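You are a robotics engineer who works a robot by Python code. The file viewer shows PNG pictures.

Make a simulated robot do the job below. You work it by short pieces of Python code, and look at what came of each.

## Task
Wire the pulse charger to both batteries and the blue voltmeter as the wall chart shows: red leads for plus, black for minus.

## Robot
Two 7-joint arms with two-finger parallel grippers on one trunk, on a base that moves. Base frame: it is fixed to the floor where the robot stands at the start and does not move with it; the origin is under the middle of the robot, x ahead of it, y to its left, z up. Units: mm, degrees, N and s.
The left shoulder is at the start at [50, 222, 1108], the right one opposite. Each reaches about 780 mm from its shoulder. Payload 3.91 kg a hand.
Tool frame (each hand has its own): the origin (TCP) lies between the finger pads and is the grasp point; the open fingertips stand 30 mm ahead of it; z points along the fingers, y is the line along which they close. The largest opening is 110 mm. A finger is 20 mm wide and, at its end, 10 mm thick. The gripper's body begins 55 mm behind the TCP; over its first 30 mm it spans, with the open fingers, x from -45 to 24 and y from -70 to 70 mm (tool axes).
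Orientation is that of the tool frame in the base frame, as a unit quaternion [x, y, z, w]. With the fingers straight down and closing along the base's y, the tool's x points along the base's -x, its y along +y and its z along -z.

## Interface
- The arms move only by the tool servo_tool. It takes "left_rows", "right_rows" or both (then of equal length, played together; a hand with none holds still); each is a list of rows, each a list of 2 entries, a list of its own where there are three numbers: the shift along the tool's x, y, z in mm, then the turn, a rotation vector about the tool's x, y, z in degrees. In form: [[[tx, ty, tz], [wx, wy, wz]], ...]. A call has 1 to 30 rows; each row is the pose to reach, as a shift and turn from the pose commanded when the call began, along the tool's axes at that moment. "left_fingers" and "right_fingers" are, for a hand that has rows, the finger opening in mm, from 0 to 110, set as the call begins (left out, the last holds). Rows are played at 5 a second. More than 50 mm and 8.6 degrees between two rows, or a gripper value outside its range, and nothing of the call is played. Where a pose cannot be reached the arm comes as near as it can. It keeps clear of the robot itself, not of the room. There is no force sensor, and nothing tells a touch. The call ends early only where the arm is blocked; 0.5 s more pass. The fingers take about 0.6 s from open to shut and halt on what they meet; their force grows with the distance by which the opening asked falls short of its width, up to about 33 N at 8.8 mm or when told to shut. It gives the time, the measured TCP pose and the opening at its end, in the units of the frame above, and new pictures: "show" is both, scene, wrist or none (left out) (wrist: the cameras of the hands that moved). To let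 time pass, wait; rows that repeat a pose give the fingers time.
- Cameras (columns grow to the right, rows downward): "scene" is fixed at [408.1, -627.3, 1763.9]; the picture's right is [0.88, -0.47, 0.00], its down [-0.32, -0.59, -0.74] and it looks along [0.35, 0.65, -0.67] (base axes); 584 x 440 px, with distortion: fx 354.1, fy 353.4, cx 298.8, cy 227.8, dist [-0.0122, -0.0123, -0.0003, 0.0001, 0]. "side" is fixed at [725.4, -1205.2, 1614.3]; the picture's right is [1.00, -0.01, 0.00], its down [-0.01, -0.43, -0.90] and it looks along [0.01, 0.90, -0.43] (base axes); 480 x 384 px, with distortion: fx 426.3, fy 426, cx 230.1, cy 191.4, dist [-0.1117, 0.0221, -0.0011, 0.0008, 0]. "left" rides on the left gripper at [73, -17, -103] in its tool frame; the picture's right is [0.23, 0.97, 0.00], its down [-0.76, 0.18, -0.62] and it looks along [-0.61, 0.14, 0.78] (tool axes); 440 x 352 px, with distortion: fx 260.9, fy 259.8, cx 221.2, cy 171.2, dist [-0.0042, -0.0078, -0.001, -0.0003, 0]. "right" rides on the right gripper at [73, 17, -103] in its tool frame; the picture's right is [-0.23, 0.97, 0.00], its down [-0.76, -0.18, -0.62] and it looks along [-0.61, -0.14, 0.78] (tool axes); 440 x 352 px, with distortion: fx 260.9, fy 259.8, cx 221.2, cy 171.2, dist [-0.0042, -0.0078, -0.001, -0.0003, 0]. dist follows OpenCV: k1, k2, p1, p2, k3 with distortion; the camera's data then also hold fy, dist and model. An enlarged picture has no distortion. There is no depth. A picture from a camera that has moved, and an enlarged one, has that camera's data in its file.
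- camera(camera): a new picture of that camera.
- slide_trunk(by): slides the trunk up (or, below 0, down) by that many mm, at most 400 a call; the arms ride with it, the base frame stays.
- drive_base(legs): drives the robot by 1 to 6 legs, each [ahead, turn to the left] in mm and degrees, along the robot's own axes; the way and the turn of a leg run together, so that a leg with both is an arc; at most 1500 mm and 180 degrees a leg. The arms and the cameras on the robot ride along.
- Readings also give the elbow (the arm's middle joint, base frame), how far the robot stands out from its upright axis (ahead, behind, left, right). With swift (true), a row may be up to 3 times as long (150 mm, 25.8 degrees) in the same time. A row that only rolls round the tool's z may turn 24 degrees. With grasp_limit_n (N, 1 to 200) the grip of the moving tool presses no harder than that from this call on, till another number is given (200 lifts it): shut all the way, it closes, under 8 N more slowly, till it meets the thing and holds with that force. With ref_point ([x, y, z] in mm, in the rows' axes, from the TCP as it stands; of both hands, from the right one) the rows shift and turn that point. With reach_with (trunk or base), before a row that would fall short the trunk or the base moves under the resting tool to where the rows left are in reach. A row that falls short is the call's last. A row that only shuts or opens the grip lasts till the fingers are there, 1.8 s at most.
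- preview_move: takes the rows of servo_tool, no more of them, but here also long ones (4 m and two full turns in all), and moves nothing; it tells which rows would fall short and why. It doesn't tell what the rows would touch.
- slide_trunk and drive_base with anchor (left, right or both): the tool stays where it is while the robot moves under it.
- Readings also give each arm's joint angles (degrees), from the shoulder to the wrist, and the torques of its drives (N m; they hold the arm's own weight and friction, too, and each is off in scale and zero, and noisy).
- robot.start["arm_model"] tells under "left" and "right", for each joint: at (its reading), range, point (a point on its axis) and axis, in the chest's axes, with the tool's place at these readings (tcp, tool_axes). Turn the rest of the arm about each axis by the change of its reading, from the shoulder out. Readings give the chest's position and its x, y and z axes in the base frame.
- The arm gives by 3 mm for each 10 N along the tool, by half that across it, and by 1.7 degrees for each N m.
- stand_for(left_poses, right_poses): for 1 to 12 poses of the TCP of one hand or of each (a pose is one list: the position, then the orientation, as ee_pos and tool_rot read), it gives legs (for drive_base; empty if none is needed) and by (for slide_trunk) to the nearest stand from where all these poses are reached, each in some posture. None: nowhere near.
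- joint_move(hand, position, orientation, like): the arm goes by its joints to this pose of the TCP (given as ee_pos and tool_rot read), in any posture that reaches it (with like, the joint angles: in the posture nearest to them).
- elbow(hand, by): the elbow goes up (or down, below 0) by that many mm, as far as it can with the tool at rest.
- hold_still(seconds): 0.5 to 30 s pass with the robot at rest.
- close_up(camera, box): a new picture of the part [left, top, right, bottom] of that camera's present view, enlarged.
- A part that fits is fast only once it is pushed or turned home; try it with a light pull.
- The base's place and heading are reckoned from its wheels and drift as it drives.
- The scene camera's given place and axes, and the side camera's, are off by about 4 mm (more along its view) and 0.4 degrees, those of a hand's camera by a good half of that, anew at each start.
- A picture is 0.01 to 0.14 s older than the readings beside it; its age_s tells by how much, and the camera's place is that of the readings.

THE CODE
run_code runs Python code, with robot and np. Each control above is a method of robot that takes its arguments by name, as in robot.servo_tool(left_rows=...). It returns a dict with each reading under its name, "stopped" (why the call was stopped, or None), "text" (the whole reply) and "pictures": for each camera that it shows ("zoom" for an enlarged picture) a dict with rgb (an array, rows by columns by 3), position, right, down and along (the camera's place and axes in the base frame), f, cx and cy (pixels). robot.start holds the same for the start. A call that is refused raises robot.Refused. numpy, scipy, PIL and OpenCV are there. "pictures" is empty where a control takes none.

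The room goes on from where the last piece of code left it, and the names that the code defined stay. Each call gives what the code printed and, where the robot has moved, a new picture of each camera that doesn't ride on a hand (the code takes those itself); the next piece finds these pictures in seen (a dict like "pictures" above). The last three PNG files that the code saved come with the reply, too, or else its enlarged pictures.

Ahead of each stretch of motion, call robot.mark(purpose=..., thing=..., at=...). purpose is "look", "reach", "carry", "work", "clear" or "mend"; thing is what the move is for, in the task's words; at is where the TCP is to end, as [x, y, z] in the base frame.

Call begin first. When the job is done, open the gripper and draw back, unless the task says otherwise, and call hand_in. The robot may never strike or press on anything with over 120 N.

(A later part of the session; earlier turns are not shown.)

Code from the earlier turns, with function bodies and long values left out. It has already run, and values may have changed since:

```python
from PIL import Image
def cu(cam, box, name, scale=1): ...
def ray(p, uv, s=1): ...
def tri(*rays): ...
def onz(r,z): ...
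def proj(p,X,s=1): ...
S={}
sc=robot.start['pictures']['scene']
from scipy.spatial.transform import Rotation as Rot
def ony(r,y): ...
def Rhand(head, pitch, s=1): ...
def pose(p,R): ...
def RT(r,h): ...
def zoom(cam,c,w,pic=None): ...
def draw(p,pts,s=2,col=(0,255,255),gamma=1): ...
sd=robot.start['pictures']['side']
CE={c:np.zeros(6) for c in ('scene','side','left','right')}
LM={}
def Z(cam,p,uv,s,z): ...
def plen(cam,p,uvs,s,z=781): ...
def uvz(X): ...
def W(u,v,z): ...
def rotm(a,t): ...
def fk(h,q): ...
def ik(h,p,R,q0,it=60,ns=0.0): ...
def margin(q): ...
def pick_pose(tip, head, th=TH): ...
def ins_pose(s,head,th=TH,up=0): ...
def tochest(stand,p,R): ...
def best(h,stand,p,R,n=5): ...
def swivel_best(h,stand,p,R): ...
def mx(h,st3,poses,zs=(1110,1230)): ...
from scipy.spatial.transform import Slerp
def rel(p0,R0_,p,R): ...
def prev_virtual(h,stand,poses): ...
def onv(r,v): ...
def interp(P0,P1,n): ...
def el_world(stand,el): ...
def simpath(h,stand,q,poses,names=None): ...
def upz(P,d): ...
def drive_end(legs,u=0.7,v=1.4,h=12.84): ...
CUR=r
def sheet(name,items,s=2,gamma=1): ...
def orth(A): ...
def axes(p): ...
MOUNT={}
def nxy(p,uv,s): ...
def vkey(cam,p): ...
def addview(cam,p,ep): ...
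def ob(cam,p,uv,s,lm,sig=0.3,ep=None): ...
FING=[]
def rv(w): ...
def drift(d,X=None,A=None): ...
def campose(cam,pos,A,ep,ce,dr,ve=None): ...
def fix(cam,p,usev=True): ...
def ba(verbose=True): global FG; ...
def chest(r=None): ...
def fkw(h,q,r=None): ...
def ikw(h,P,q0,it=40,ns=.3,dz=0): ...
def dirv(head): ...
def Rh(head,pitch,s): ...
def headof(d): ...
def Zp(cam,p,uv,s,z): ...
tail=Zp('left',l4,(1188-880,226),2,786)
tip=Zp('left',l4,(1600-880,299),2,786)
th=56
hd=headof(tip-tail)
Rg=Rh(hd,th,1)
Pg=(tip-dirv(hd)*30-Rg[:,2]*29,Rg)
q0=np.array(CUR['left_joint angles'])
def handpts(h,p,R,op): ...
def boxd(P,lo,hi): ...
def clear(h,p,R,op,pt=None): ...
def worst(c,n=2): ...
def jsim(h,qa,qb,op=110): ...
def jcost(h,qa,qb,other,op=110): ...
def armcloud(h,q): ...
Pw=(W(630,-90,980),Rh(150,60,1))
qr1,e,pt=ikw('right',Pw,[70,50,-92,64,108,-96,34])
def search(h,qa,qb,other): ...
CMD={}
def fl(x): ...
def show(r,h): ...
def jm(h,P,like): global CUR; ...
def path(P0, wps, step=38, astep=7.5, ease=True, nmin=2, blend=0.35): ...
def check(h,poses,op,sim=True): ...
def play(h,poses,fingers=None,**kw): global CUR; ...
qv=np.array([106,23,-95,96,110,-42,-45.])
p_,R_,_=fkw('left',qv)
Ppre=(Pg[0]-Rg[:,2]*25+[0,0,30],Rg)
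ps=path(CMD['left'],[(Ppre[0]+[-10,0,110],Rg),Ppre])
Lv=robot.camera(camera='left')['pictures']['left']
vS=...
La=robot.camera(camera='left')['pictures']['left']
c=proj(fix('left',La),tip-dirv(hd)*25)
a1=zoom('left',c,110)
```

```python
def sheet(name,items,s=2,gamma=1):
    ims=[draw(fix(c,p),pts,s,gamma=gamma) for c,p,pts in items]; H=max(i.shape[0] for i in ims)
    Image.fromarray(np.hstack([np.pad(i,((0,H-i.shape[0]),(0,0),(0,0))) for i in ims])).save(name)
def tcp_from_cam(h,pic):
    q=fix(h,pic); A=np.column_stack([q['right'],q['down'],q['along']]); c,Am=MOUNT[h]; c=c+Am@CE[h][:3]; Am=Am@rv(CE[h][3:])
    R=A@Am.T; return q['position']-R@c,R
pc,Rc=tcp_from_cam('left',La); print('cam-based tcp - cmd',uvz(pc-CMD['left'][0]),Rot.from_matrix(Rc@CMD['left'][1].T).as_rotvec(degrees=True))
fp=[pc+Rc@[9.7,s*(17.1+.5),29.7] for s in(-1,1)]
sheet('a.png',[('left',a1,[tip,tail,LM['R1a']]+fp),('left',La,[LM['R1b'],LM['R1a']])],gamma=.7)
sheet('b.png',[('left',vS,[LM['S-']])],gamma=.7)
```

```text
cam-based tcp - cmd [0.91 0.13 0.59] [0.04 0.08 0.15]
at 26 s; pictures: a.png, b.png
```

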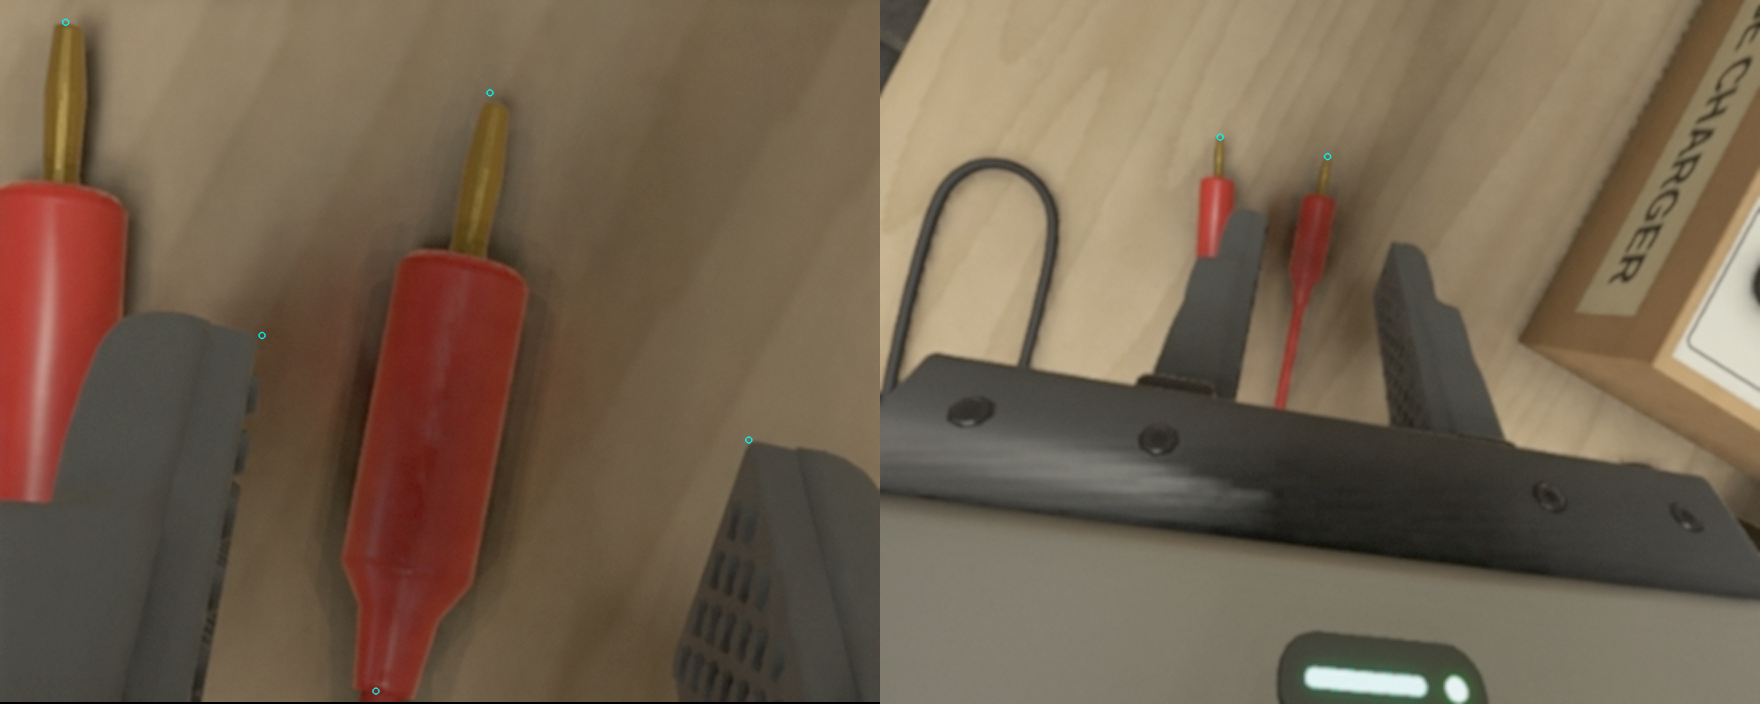

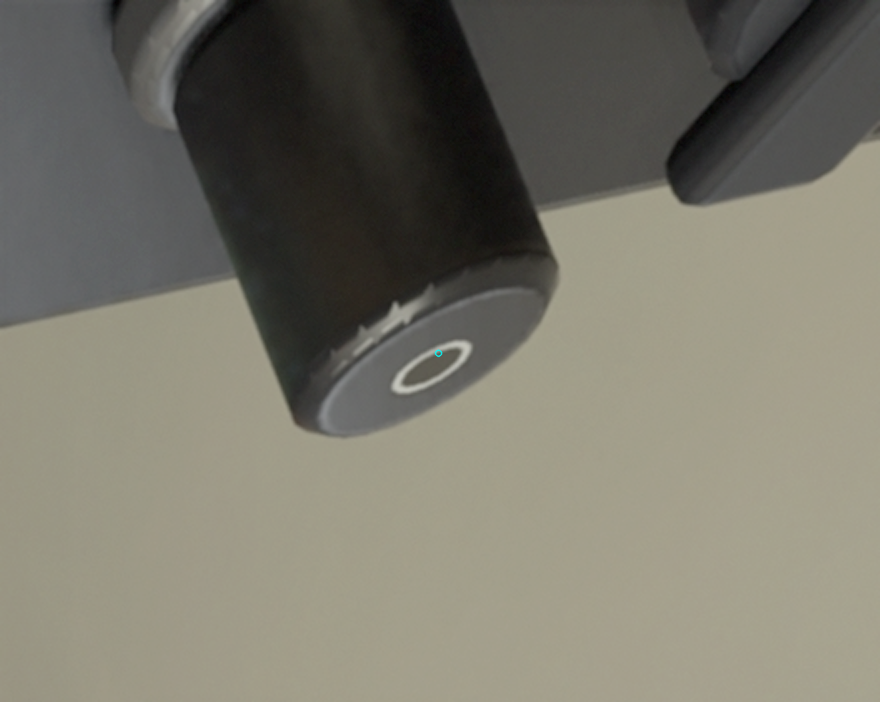

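```python
ob('left',vS,(431,366),2,'S-'); ob('left',a1,(496,102),2,'R1b',.4); ob('left',a1,(68,25),2,'R1a',.4)
FING.append(('left',nxy(a1,(258,333),2),np.array([9.7,-18.1,29.7])));FING.append(('left',nxy(a1,(749,441),2),np.array([9.7,18.1,29.7])))
so=ba(); print(LM['R1b'],LM['R1a'],LM['S-'])
zt=LM['R1b'][2]
tip=Zp('left',a1,(496,102),2,zt); tail=Zp('left',a1,(385,693),2,zt); hd=headof(tip-tail)
print(tip,hd,np.linalg.norm(tip-tail),'dia',np.linalg.norm(Zp('left',a1,(372,400),2,zt)-Zp('left',a1,(502,420),2,zt)))
pc,Rc=tcp_from_cam('left',La); off=pc-CMD['left'][0]; print('off',off)
Rg=Rh(hd,th,1); Pg=(tip-dirv(hd)*30.5-Rg[:,2]*29-off*.5,Rg); print(uvz(Pg[0]))
ps=path(CMD['left'],[(Pg[0]+[0,0,14],Rg),Pg],step=18); check('left',ps,34)
```

```text
rms 0.35 bad []
{'scene': array([ 3.74, -1.87, -4.04,  0.18,  0.39,  0.11]), 'side': array([-0.66, -0.56,  2.62, -0.16,  0.19, -0.04]), 'left': array([-0.11,  0.73, -1.24,  0.06, -0.04, -0.05]), 'right': array([-1.68, -1.52,  0.81, -0.07,  0.11,  0.18])} {0: array([0.52, 6.81, 0.38])} [-0.35  0.08]
[683.2  298.94 786.24] [643.   293.03 786.19] [ 886.94   -0.95 1058.87]
[683.3  298.97 786.24] 108.41961479942665 57.646712016409715 dia 12.790700767092604
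off [ 0.75 -0.04  0.59]
[614.16 398.96 809.99]
n 5 clear [('table', 0), ('chg', 18), ('bat', 114), ('S-', 163)] margin 16 e 0.0 q [75.0, -4.0, -118.0, 68.0, 81.0, -94.0, -7.0] | every row is in reach
at 26 s; pictures: scene, side
```

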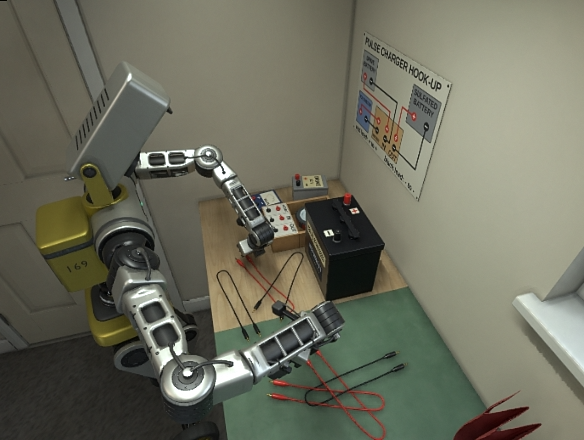

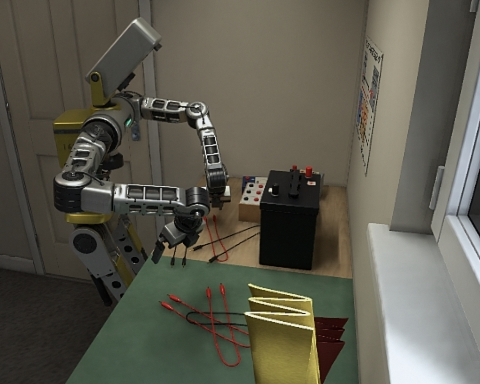

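```python
play('left',ps,34)
def handview(h,w=110,tool=(8,0,32)):
    c,Am=MOUNT[h]; X=Am.T@(np.array(tool,float)-c); return zoom(h,(221.2+260.9*X[0]/X[2],171.2+259.8*X[1]/X[2]),w)
a2=handview('left',120)
sv=zoom('side',proj(fix('side',sd),tip-dirv(hd)*30),80)
sheet('a.png',[('left',a2,[tip,tail]),('side',sv,[])],gamma=.7)
print(CUR['left_joint torques'])
```

```text
left t=27.7 stop=None uvz=[613.5 398.9 810.6] open=34.1 q=[79, -7, -125, 68, 88, -89, -7] el=[ 524.  500. 1136.] chestz=1197.3 err=[-0.7 -0.   0.6] rerr=[ 0.23  0.1  -0.14]
["left joints allow a turn about the tool's z of: [160.0, -180.0]"]
[16.12, -1.22, 3.11, 0.24, 0.06, -0.16, -0.02]
at 28 s; pictures: scene, side, a.png
```

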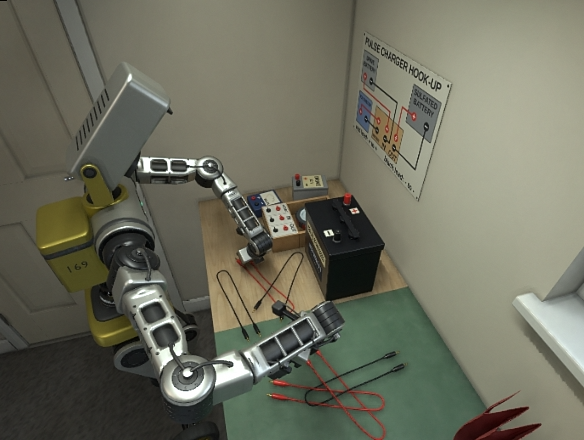

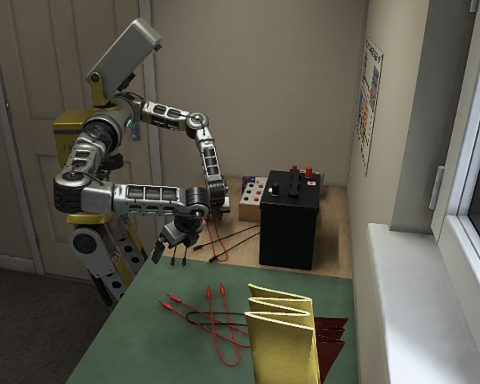

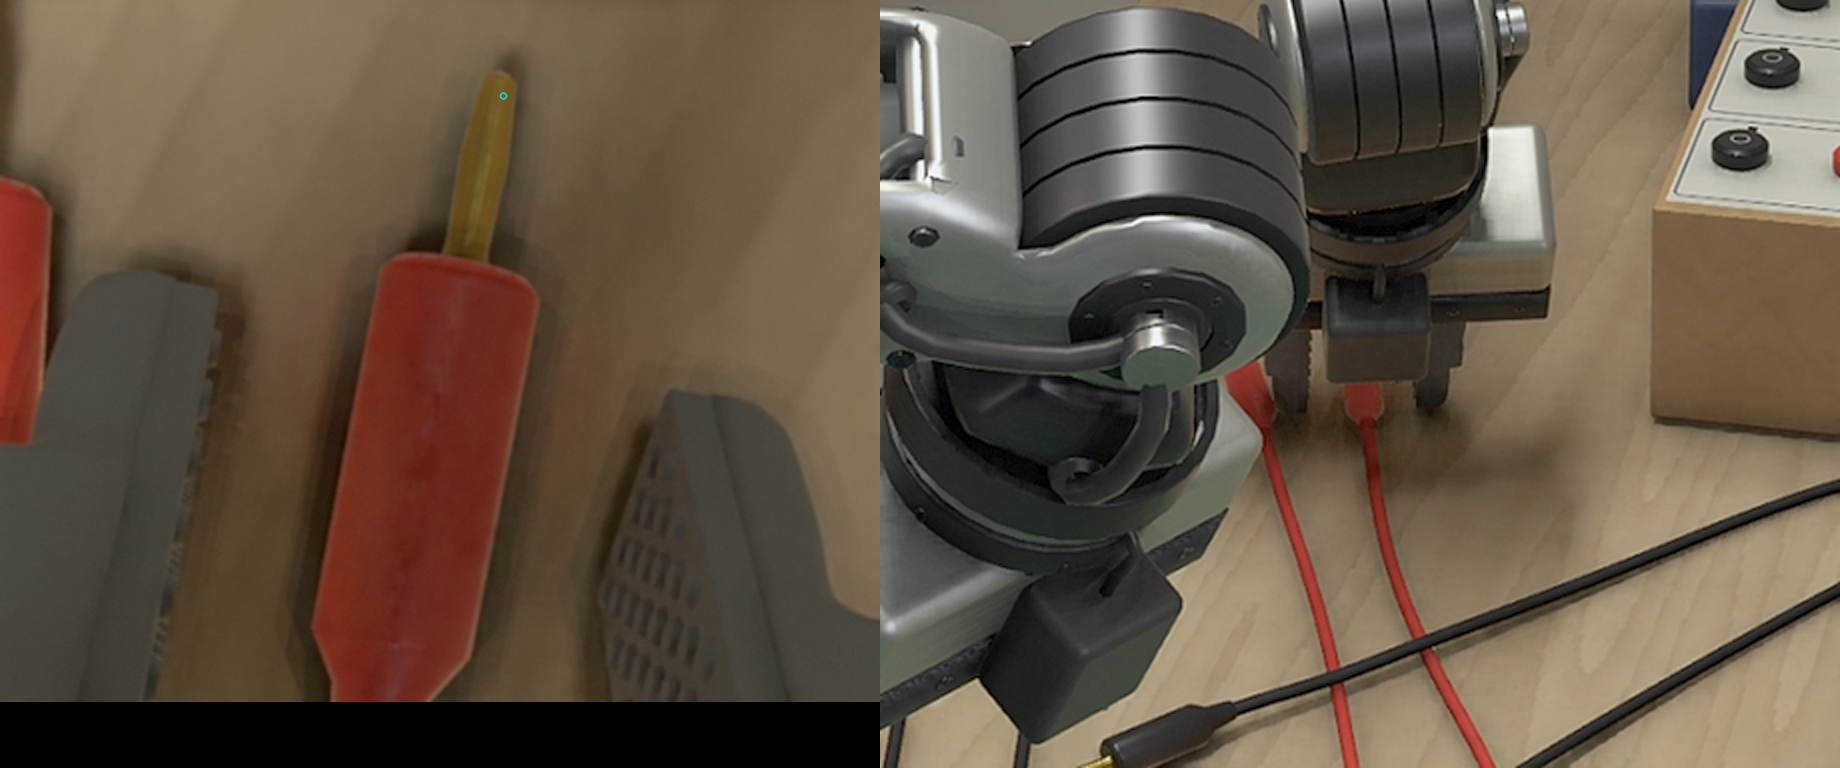

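```python
VSIG=[.8,.12]
def grip(h,op,**kw):
    global CUR
    r=robot.servo_tool(**{h+'_rows':[[[0,0,0],[0,0,0]]],h+'_fingers':op},**kw); CUR=r; show(r,h); return r
grip('left',0)
a3=handview('left',120)
sheet('a.png',[('left',a2,[]),('left',a3,[])],gamma=.7)
```

```text
left t=28.3 stop=None uvz=[613.3 398.4 810.6] open=11.5 q=[79, -7, -125, 68, 88, -89, -7] el=[ 524.  500. 1136.] chestz=1197.2 err=[-0.9 -0.6  0.6] rerr=[ 0.21  0.12 -0.23]
["left joints allow a turn about the tool's z of: [160.0, -180.0]"]
at 28 s; pictures: scene, side, a.png
```

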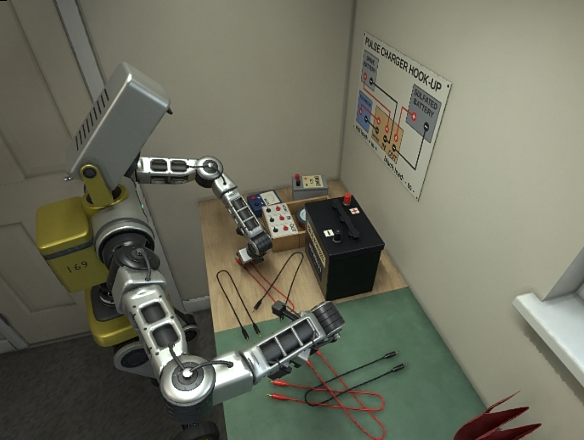

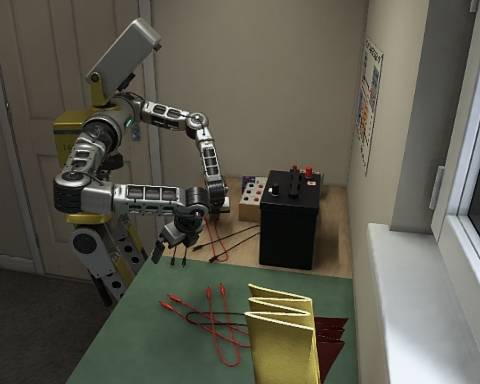

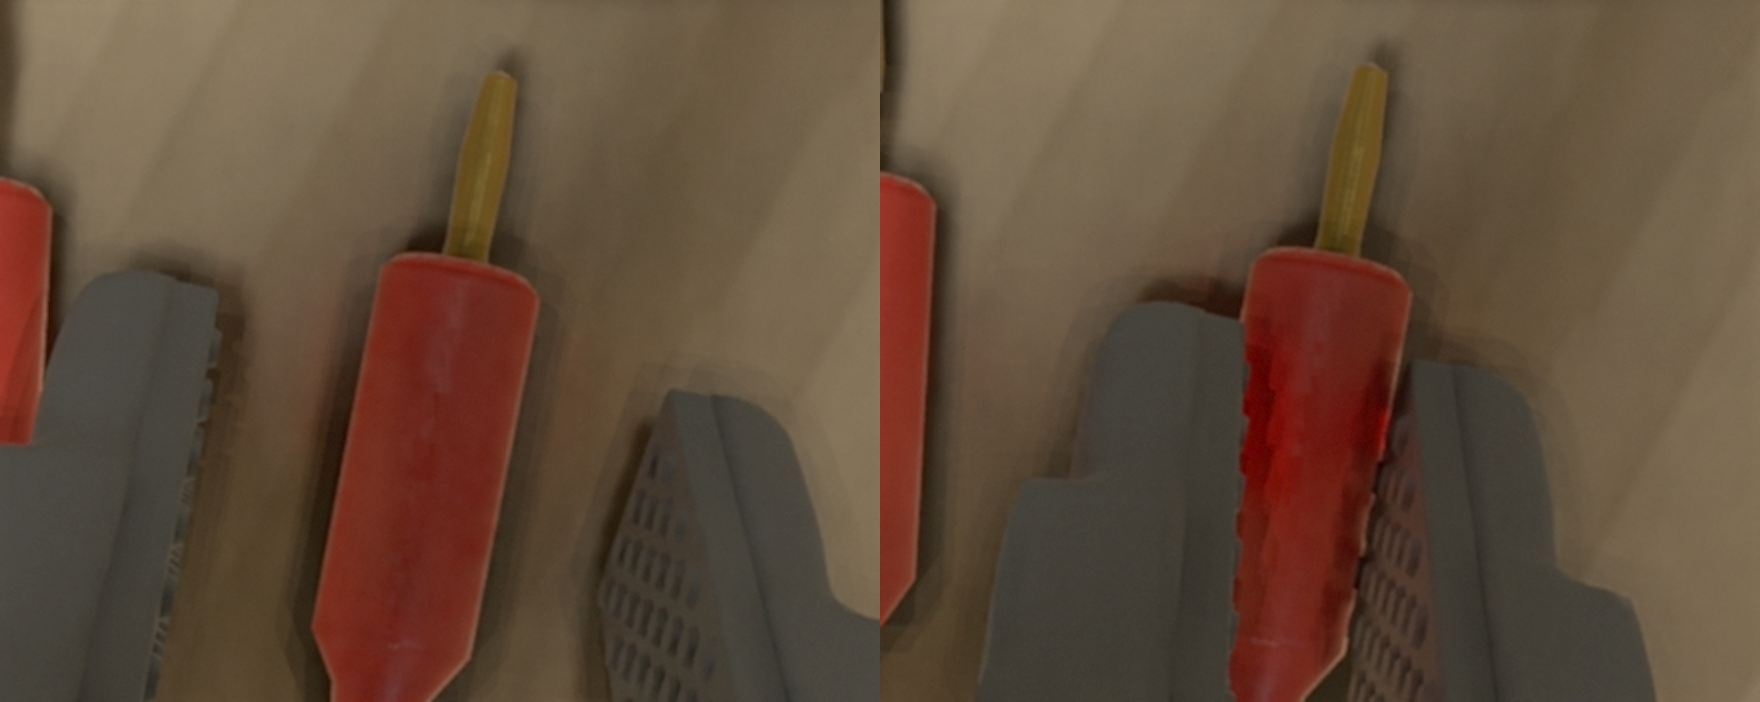

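```python
def camtool(h):
    c,Am=MOUNT[h]; return c+Am@CE[h][:3],Am@rv(CE[h][3:])
def toolray(h,pic,uv,s=2):
    c,A=camtool(h); d=A@np.r_[nxy(pic,uv,s),1]; return c,d/np.linalg.norm(d)
def held(h,pic,uv_tip,th,gz=29.,s=2):
    # tip in tool frame: on the plane through (0,0,gz) spanned by plug axis and tool y
    a=np.array([np.sin(np.radians(th)),0,np.cos(np.radians(th))]); n=np.array([a[2],0,-a[0]])
    o,d=toolray(h,pic,uv_tip,s); t=((np.array([0,0,gz])-o)@n)/(d@n); return o+t*d,a
tipT,aT=held('left',a3,(490,67),th); print(tipT,(tipT-[0,0,29])@aT, held('left',a3,(412,643),th)[0])
def plugpose(X,head,tipT,aT):
    thh=np.degrees(np.arctan2(aT[0],aT[2])); R=Rh(head,90-thh,-1)
    a=R@aT; w=np.cross(a,[0,0,-1.]); R=Rot.from_rotvec(w).as_matrix()@R
    return X-R@tipT,R
def mid(P0,P1,t,X,tipT):
    R=Slerp([0,1],Rot.from_matrix([P0[1],P1[1]]))(t).as_matrix(); return X-R@tipT,R
Ph=plugpose(LM['M+']+[0,0,22],12,tipT,aT)
P0=CMD['left']
ps=path(P0,[upz(P0,60),mid(P0,Ph,.5,W(655,500,935),tipT),upz(Ph,35),Ph]); check('left',ps,12)
```

```text
[25.4  -0.26 46.13] 30.63979623189893 [-12.35   2.24  20.67]
n 19 clear [('table', 21), ('chg', 27), ('wall', 33), ('volt', 85)] margin 18 e 0.0 q [68.0, 47.0, -92.0, 104.0, 13.0, -56.0, 83.0] | every row is in reach
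at 28 s; pictures: scene, side
```

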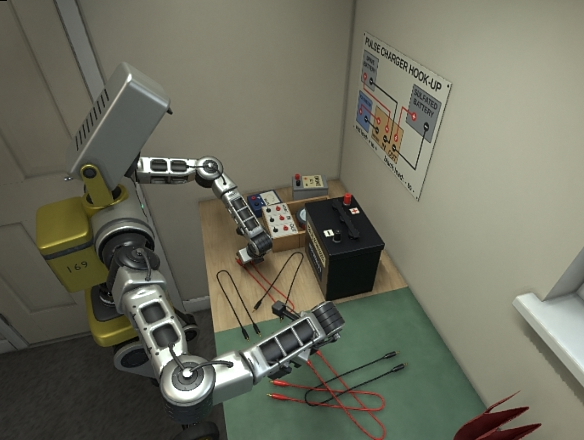

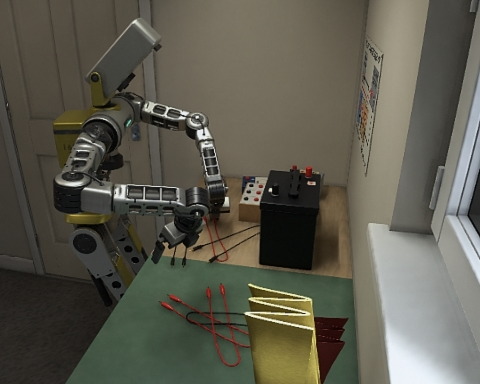

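```python
robot.mark(purpose='carry',thing='red lead to METER plus',at=fl(Ph[0]))
play('left',ps)
def fixedviews(X,w=70):
    return zoom('scene',proj(fix('scene',sc),X),w*584/480),zoom('side',proj(fix('side',sd),X),w)
def lookins(h,k,tipT):
    Lh=robot.camera(camera=h)['pictures'][h]
    p_,R_=CMD[h]; T=p_+R_@tipT
    c=(proj(fix(h,Lh),T)+proj(fix(h,Lh),LM[k]))/2
    z=zoom(h,c,100); fa,fb=fixedviews((T+LM[k])/2+[0,0,8],70)
    sheet('a.png',[(h,z,[T,LM[k]]),(h,Lh,[LM[s] for s in S])],gamma=.8)
    sheet('b.png',[('scene',fa,[T,LM[k]]),('side',fb,[T,LM[k]])],s=1.8,gamma=.8)
    return Lh,z,fa,fb
Lh,hz,fa,fb=lookins('left','M+',tipT)
```

```text
left t=32.7 stop=None uvz=[740.7 577.3 936.3] open=11.5 q=[80, 46, -107, 104, 13, -54, 93] el=[ 395.  728. 1153.] chestz=1200.4 err=[-1.4 -0.  -0.2] rerr=[ 0.08  0.23 -0.13]
["left joints allow a turn about the tool's z of: [300.0, -170.0]"]
at 33 s; pictures: scene, side, a.png, b.png
```

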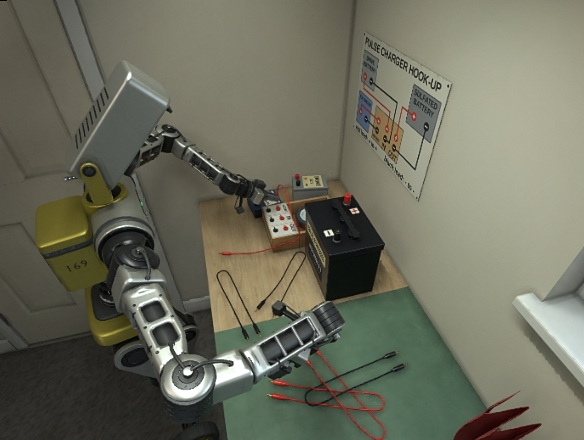

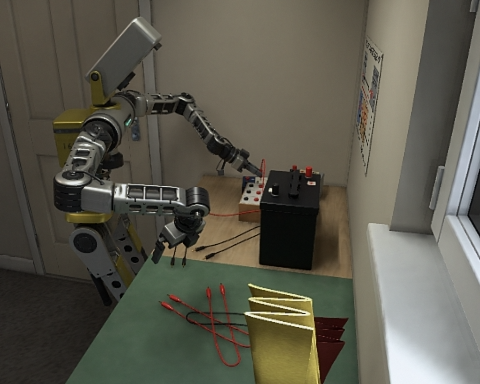

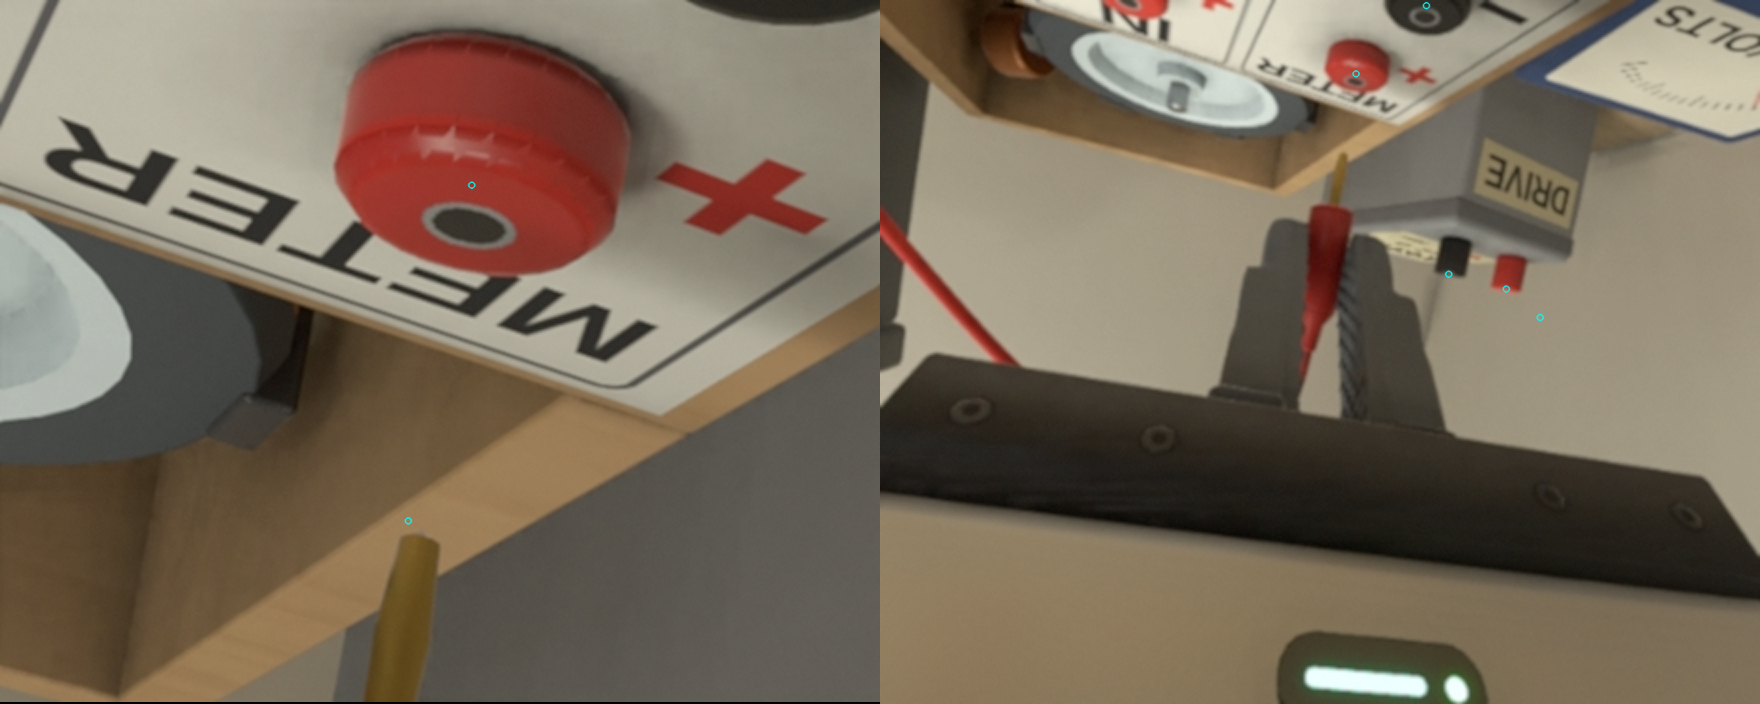

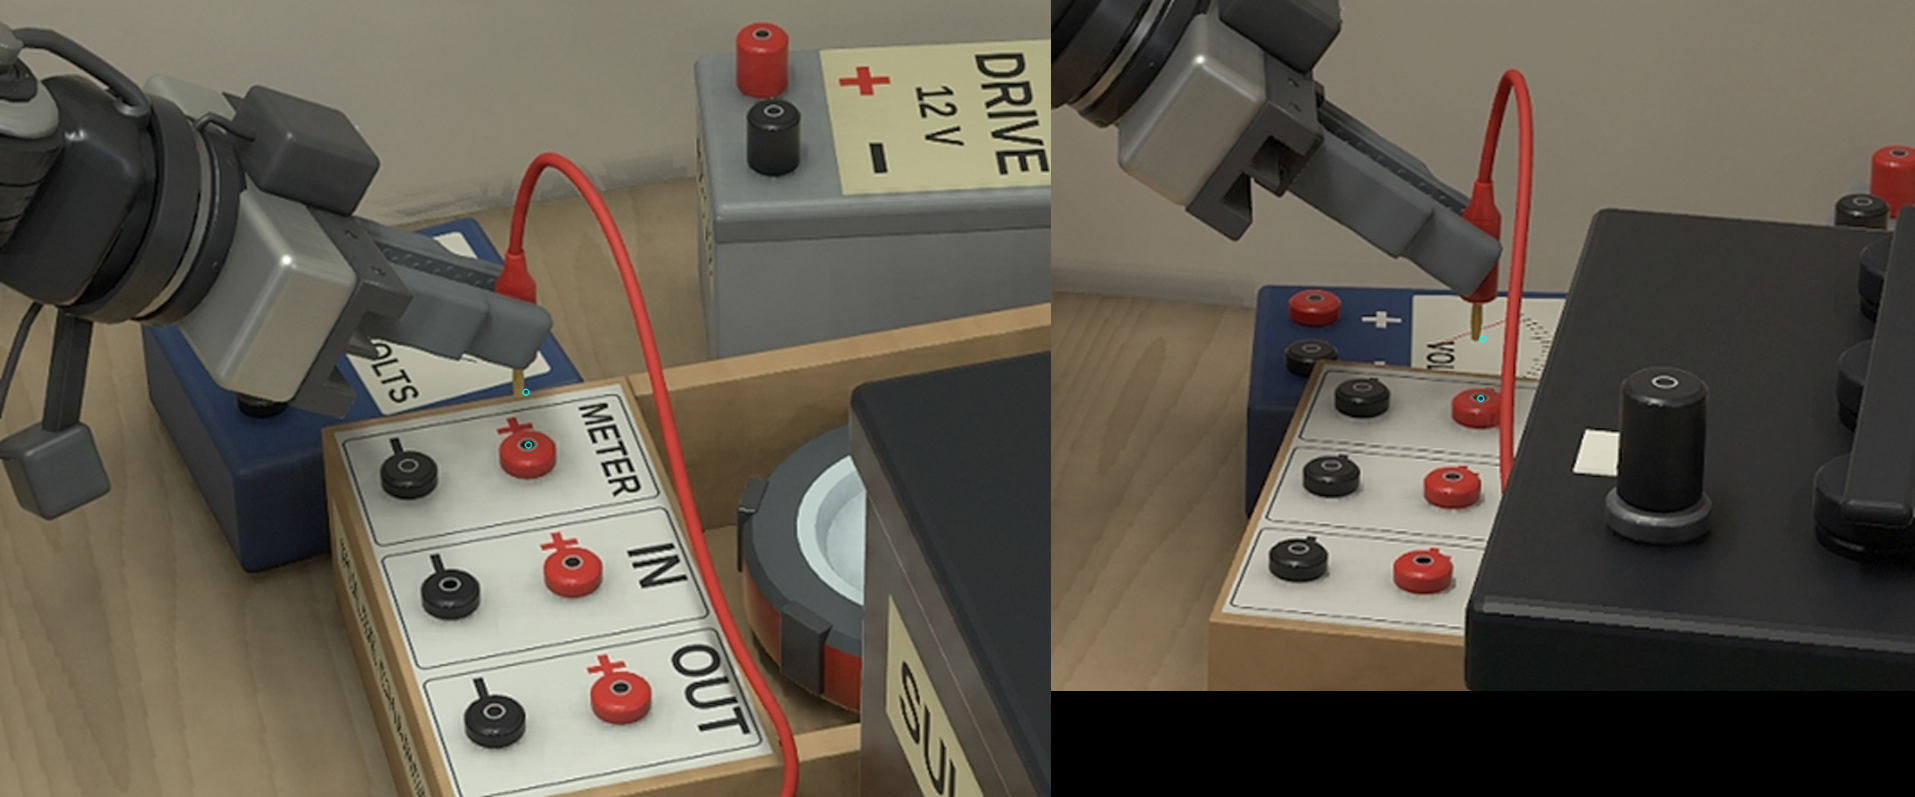

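```python
def crop(p,c,w,h=None):
    h=h or w; H,W_=p['rgb'].shape[:2]; x0=int(round(min(max(c[0]-w/2,0),W_-w))); y0=int(round(min(max(c[1]-h/2,0),H-h)))
    q=dict(p); q['rgb']=p['rgb'][y0:y0+h,x0:x0+w]; q['cx']=p['cx']-x0; q['cy']=p['cy']-y0; return q
def fine(k,fa,fb,name='c.png',up=16):
    ca=crop(fa,proj(fix('scene',fa),LM[k]+[0,0,up]),80,100); cb=crop(fb,proj(fix('side',fb),LM[k]+[0,0,up]),80,100)
    sheet(name,[('scene',ca,[]),('side',cb,[])],s=8,gamma=.8); return ca,cb
ca,cb=fine('M+',fa,fb)
```

```text
at 33 s; pictures: c.png
```

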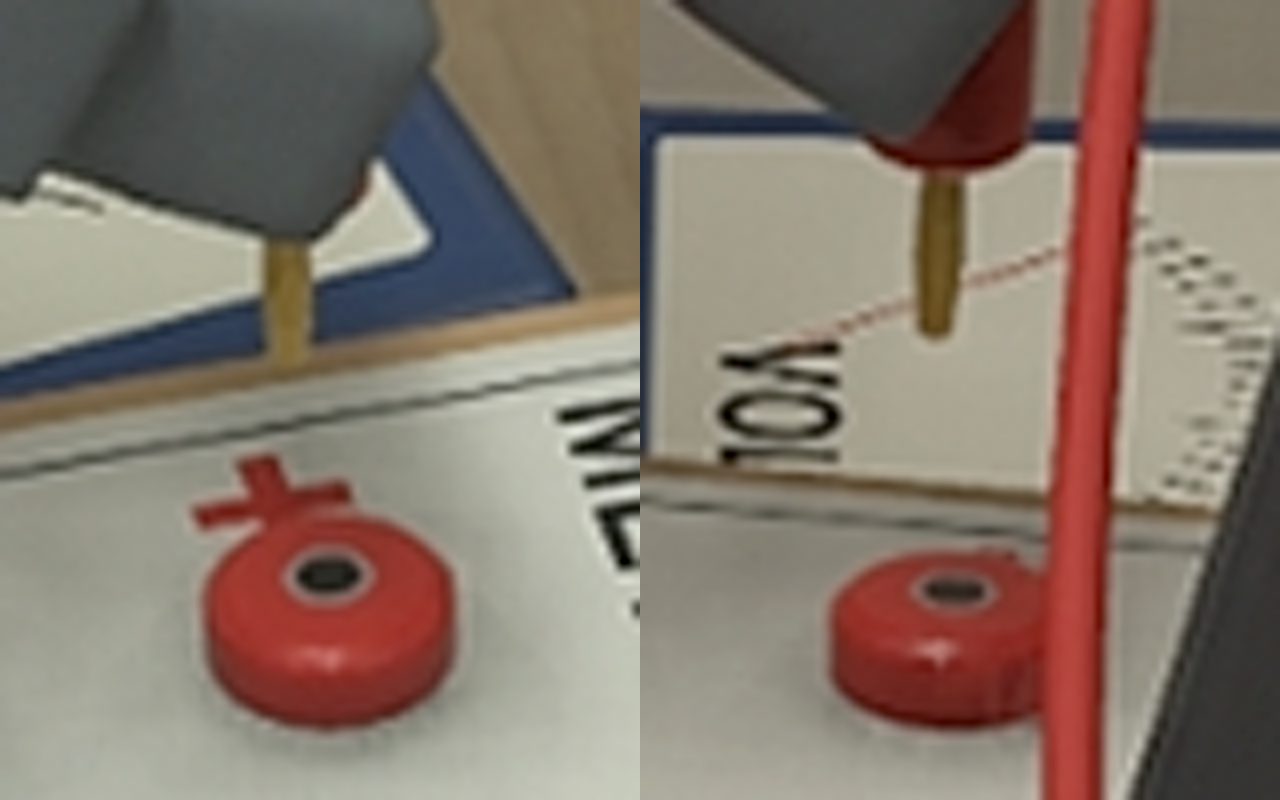

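```python
def reltip(k,obs,prior=None):
    X=LM[k] if isinstance(k,str) else k
    A=np.zeros((3,3));b=np.zeros(3);rs=[]
    for cam,pic,s,ut,us in obs:
        q=fix(cam,pic); o,ds=ray(q,us,s); _,dt=ray(q,ut,s)
        o2=X-ds*((X-o)@ds); w=1/(.35 if cam in('scene','side') else .2)**2
        M=(np.eye(3)-np.outer(dt,dt))*w;A+=M;b+=M@o2;rs.append((o2,dt))
    if prior is not None: A+=np.eye(3)/1.3**2;b+=prior/1.3**2
    T=np.linalg.solve(A,b); print('tip-socket uvz',uvz(T-X),'res',[round(float(np.linalg.norm(np.cross(T-o,d))),2) for o,d in rs]); return T-X
d=reltip('M+',[('left',hz,2,(420,538),(468,226)),('scene',ca,8,(290,360),(328,575)),('side',cb,8,(294,332),(312,590))])
print(held('left',hz,(420,538),th),tipT)
zM=zoom('left',(270,30),74)
sheet('a.png',[('left',zM,[LM['M-']])])
```

```text
tip-socket uvz [-2.12  0.01 21.01] res [0.06, 0.33, 0.17]
(array([25.35,  0.05, 46.1 ]), array([0.83, 0.  , 0.56])) [25.4  -0.26 46.13]
at 33 s; pictures: a.png
```

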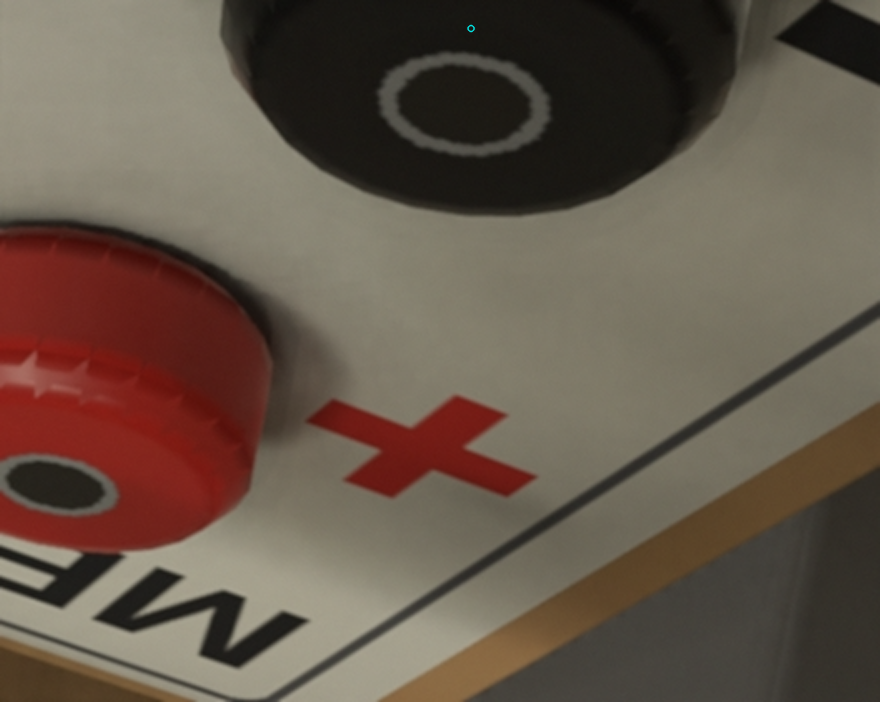

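```python
ob('left',hz,(468,226),2,'M+',.2); ob('left',zM,(464,104),2,'M-',.2)
tipT=held('left',hz,(420,538),th)[0]
P0=CMD['left']; P1=(P0[0]-d+[0,0,2.5],P0[1])
play('left',path(P0,[P1],step=12))
def look2(h,k,up=6):
    Lh=robot.camera(camera=h)['pictures'][h]; p_,R_=CMD[h]; T=p_+R_@tipT
    z=zoom(h,(proj(fix(h,Lh),T)+proj(fix(h,Lh),LM[k]))/2,74 if up<10 else 100); fa,fb=fixedviews(LM[k]+[0,0,up],70)
    ca=crop(fa,proj(fix('scene',fa),LM[k]+[0,0,up]),64,88); cb=crop(fb,proj(fix('side',fb),LM[k]+[0,0,up]),64,88)
    ims=[draw(z,[],2,gamma=.8),draw(ca,[],8,gamma=.8),draw(cb,[],8,gamma=.8)]
    Image.fromarray(np.hstack([np.pad(i,((0,704-i.shape[0]),(0,0),(0,0))) for i in ims])).save('a.png')   # offsets 0, 880, 1392
    print('torques',CUR[h+'_joint torques'])
    return z,ca,cb
hz,ca,cb=look2('left','M+')
```

```text
left t=34.2 stop=None uvz=[743.3 577.3 917.7] open=11.5 q=[77, 45, -107, 101, 11, -52, 95] el=[ 397.  724. 1146.] chestz=1200.4 err=[-0.9  0.  -0.3] rerr=[ 0.08  0.23 -0.13]
["left joints allow a turn about the tool's z of: [300.0, -170.0]"]
torques [16.46, 0.36, 4.76, 1.65, -0.67, -0.1, -0.03]
at 34 s; pictures: scene, side, a.png
```

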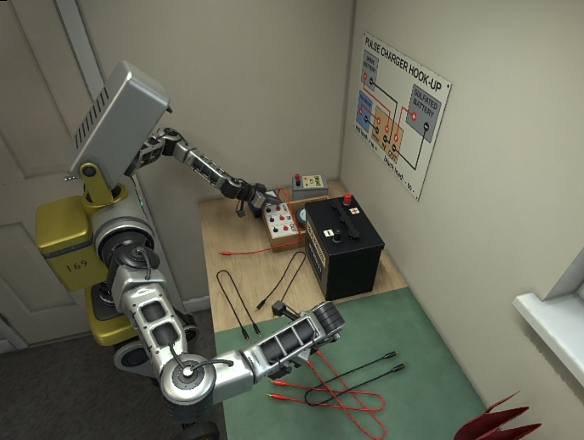

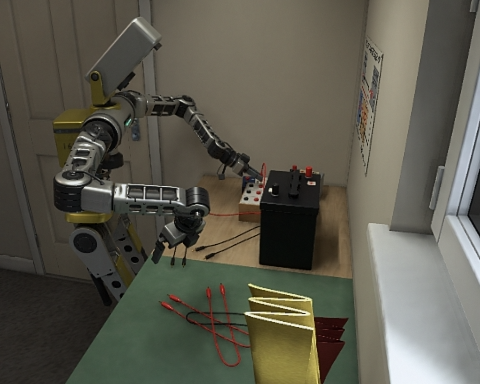

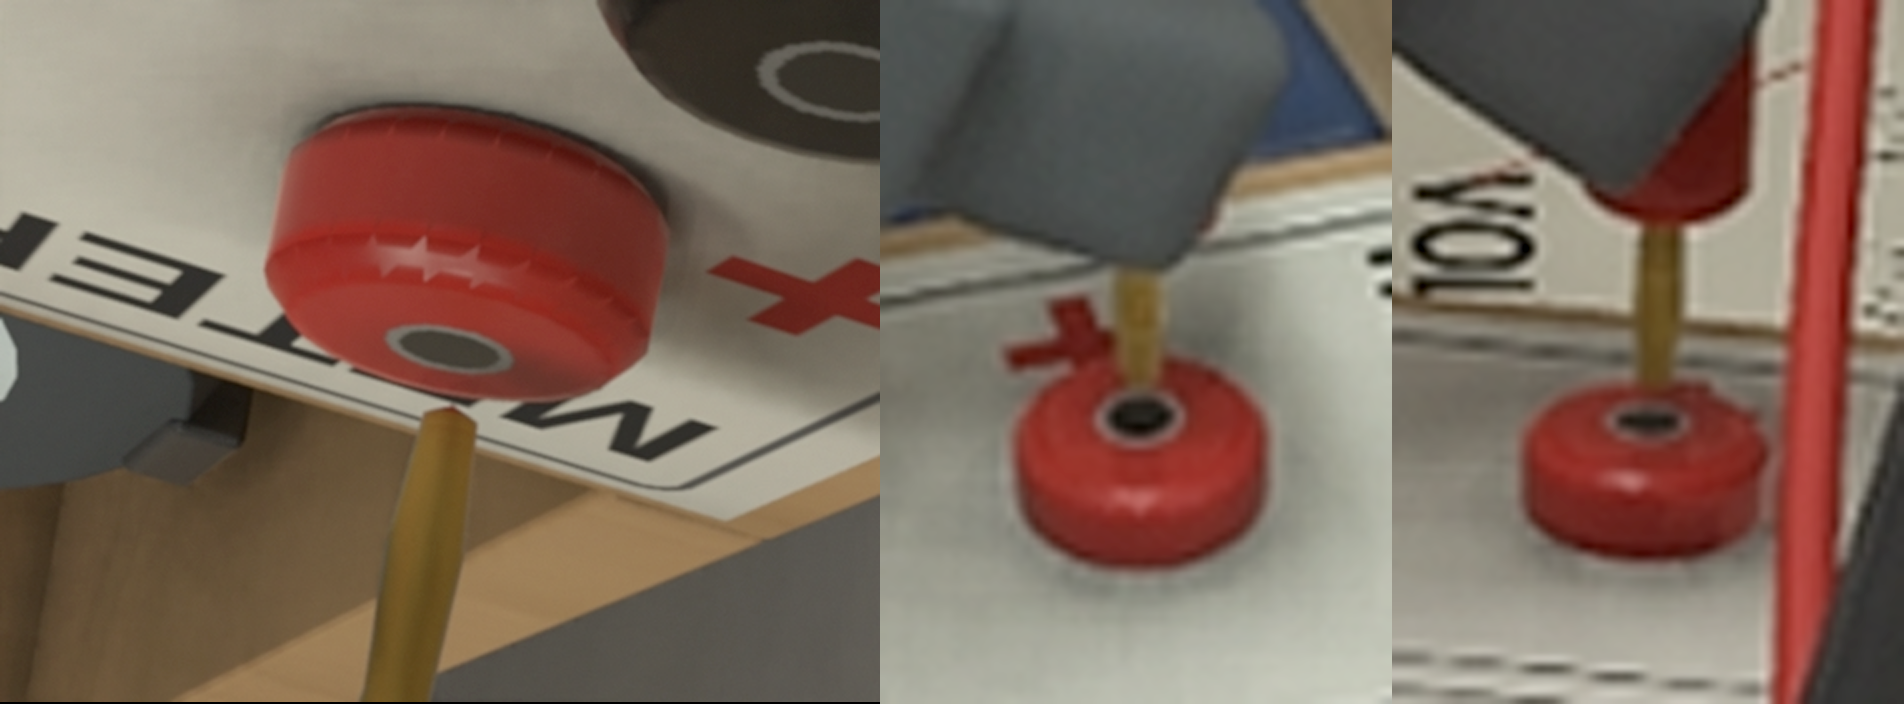

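```python
d=reltip('M+',[('left',hz,2,(450,412),(449,349)),('scene',ca,8,(1140-880,380),(1138-880,417)),('side',cb,8,(1655-1392,386),(1648-1392,421))])
def force(h,tau0,r=None):
    r=r or CUR; q=r[h+'_joint angles']; p_,R_,ax,pt=fk(h,q); c,A=chest(r); T=p_+R_@tipT
    J=np.cross(ax,(T-pt)/1000); dt=np.array(r[h+'_joint torques'])-tau0
    F=np.linalg.lstsq(J,-dt,rcond=None)[0]; return uvz(A@F)
tau0=np.array(CUR['left_joint torques'])
P0=CMD['left']; Pm=(P0[0]-d,P0[1])   # pin tip at the mouth
robot.mark(purpose='work',thing='red plug into METER plus',at=fl(Pm[0]-[0,0,18.5]))
play('left',[upz(Pm,z) for z in (0,-4,-8,-12,-16,-18.5)])
print('F',force('left',tau0))
hz,ca,cb=look2('left','M+',8)
```

```text
tip-socket uvz [0.39 0.77 2.72] res [0.01, 0.09, 0.12]
left t=35.6 stop=None uvz=[743.4 575.7 903.9] open=11.5 q=[74, 44, -107, 100, 7, -52, 96] el=[ 400.  721. 1130.] chestz=1200.6 err=[-0.4 -0.8  7.1] rerr=[ 0.22 -0.43  0.13]
["left joints allow a turn about the tool's z of: [300.0, -170.0]"]
F [-5.81  1.09 12.53]
torques [10.31, -0.71, 3.11, 0.86, 0.6, 0.17, 0.05]
at 36 s; pictures: scene, side, a.png
```

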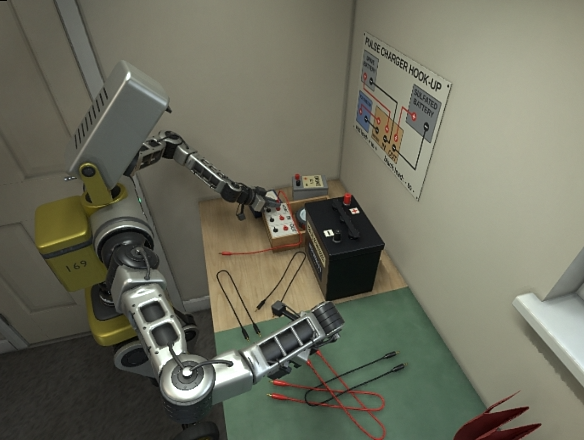

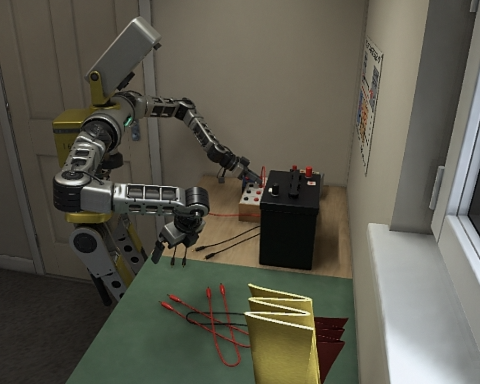

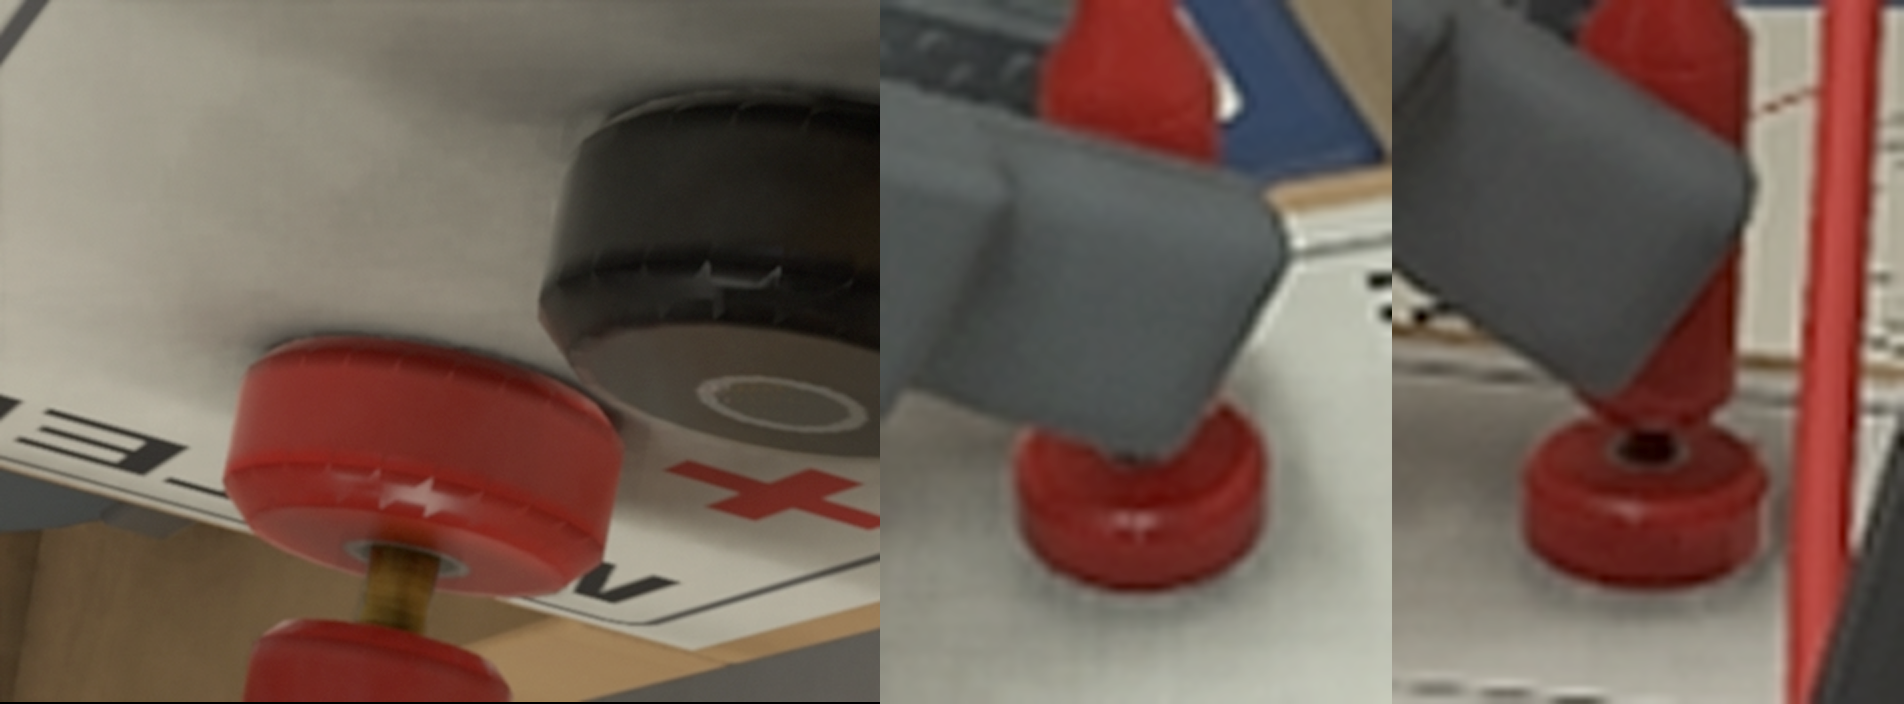

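```python
play('left',[upz(Pm,z) for z in (-21,-23.5,-25.5)])
print('F',force('left',tau0))
def look3(h,k):
    z=handview(h,74,tool=tuple(tipT-aT*15)); fa,fb=fixedviews(LM[k]+[0,0,12],70)
    ca=crop(fa,proj(fix('scene',fa),LM[k]+[0,0,18]),85,117); cb=crop(fb,proj(fix('side',fb),LM[k]+[0,0,18]),85,117)
    ims=[draw(z,[],2,gamma=.7),draw(ca,[],6,gamma=.8),draw(cb,[],6,gamma=.8)]
    Image.fromarray(np.hstack([np.pad(i,((0,704-i.shape[0]),(0,0),(0,0))) for i in ims])).save('a.png'); return z
hz=look3('left','M+')
```

```text
left t=36.4 stop=None uvz=[742.9 576.1 900. ] open=11.5 q=[74, 43, -108, 99, 6, -52, 98] el=[ 400.  719. 1134.] chestz=1199.9 err=[-0.9 -0.4 10.2] rerr=[ 0.32 -0.4   0.18]
["left joints allow a turn about the tool's z of: [300.0, -170.0]"]
F [-10.39   1.7   19.34]
at 36 s; pictures: scene, side, a.png
```

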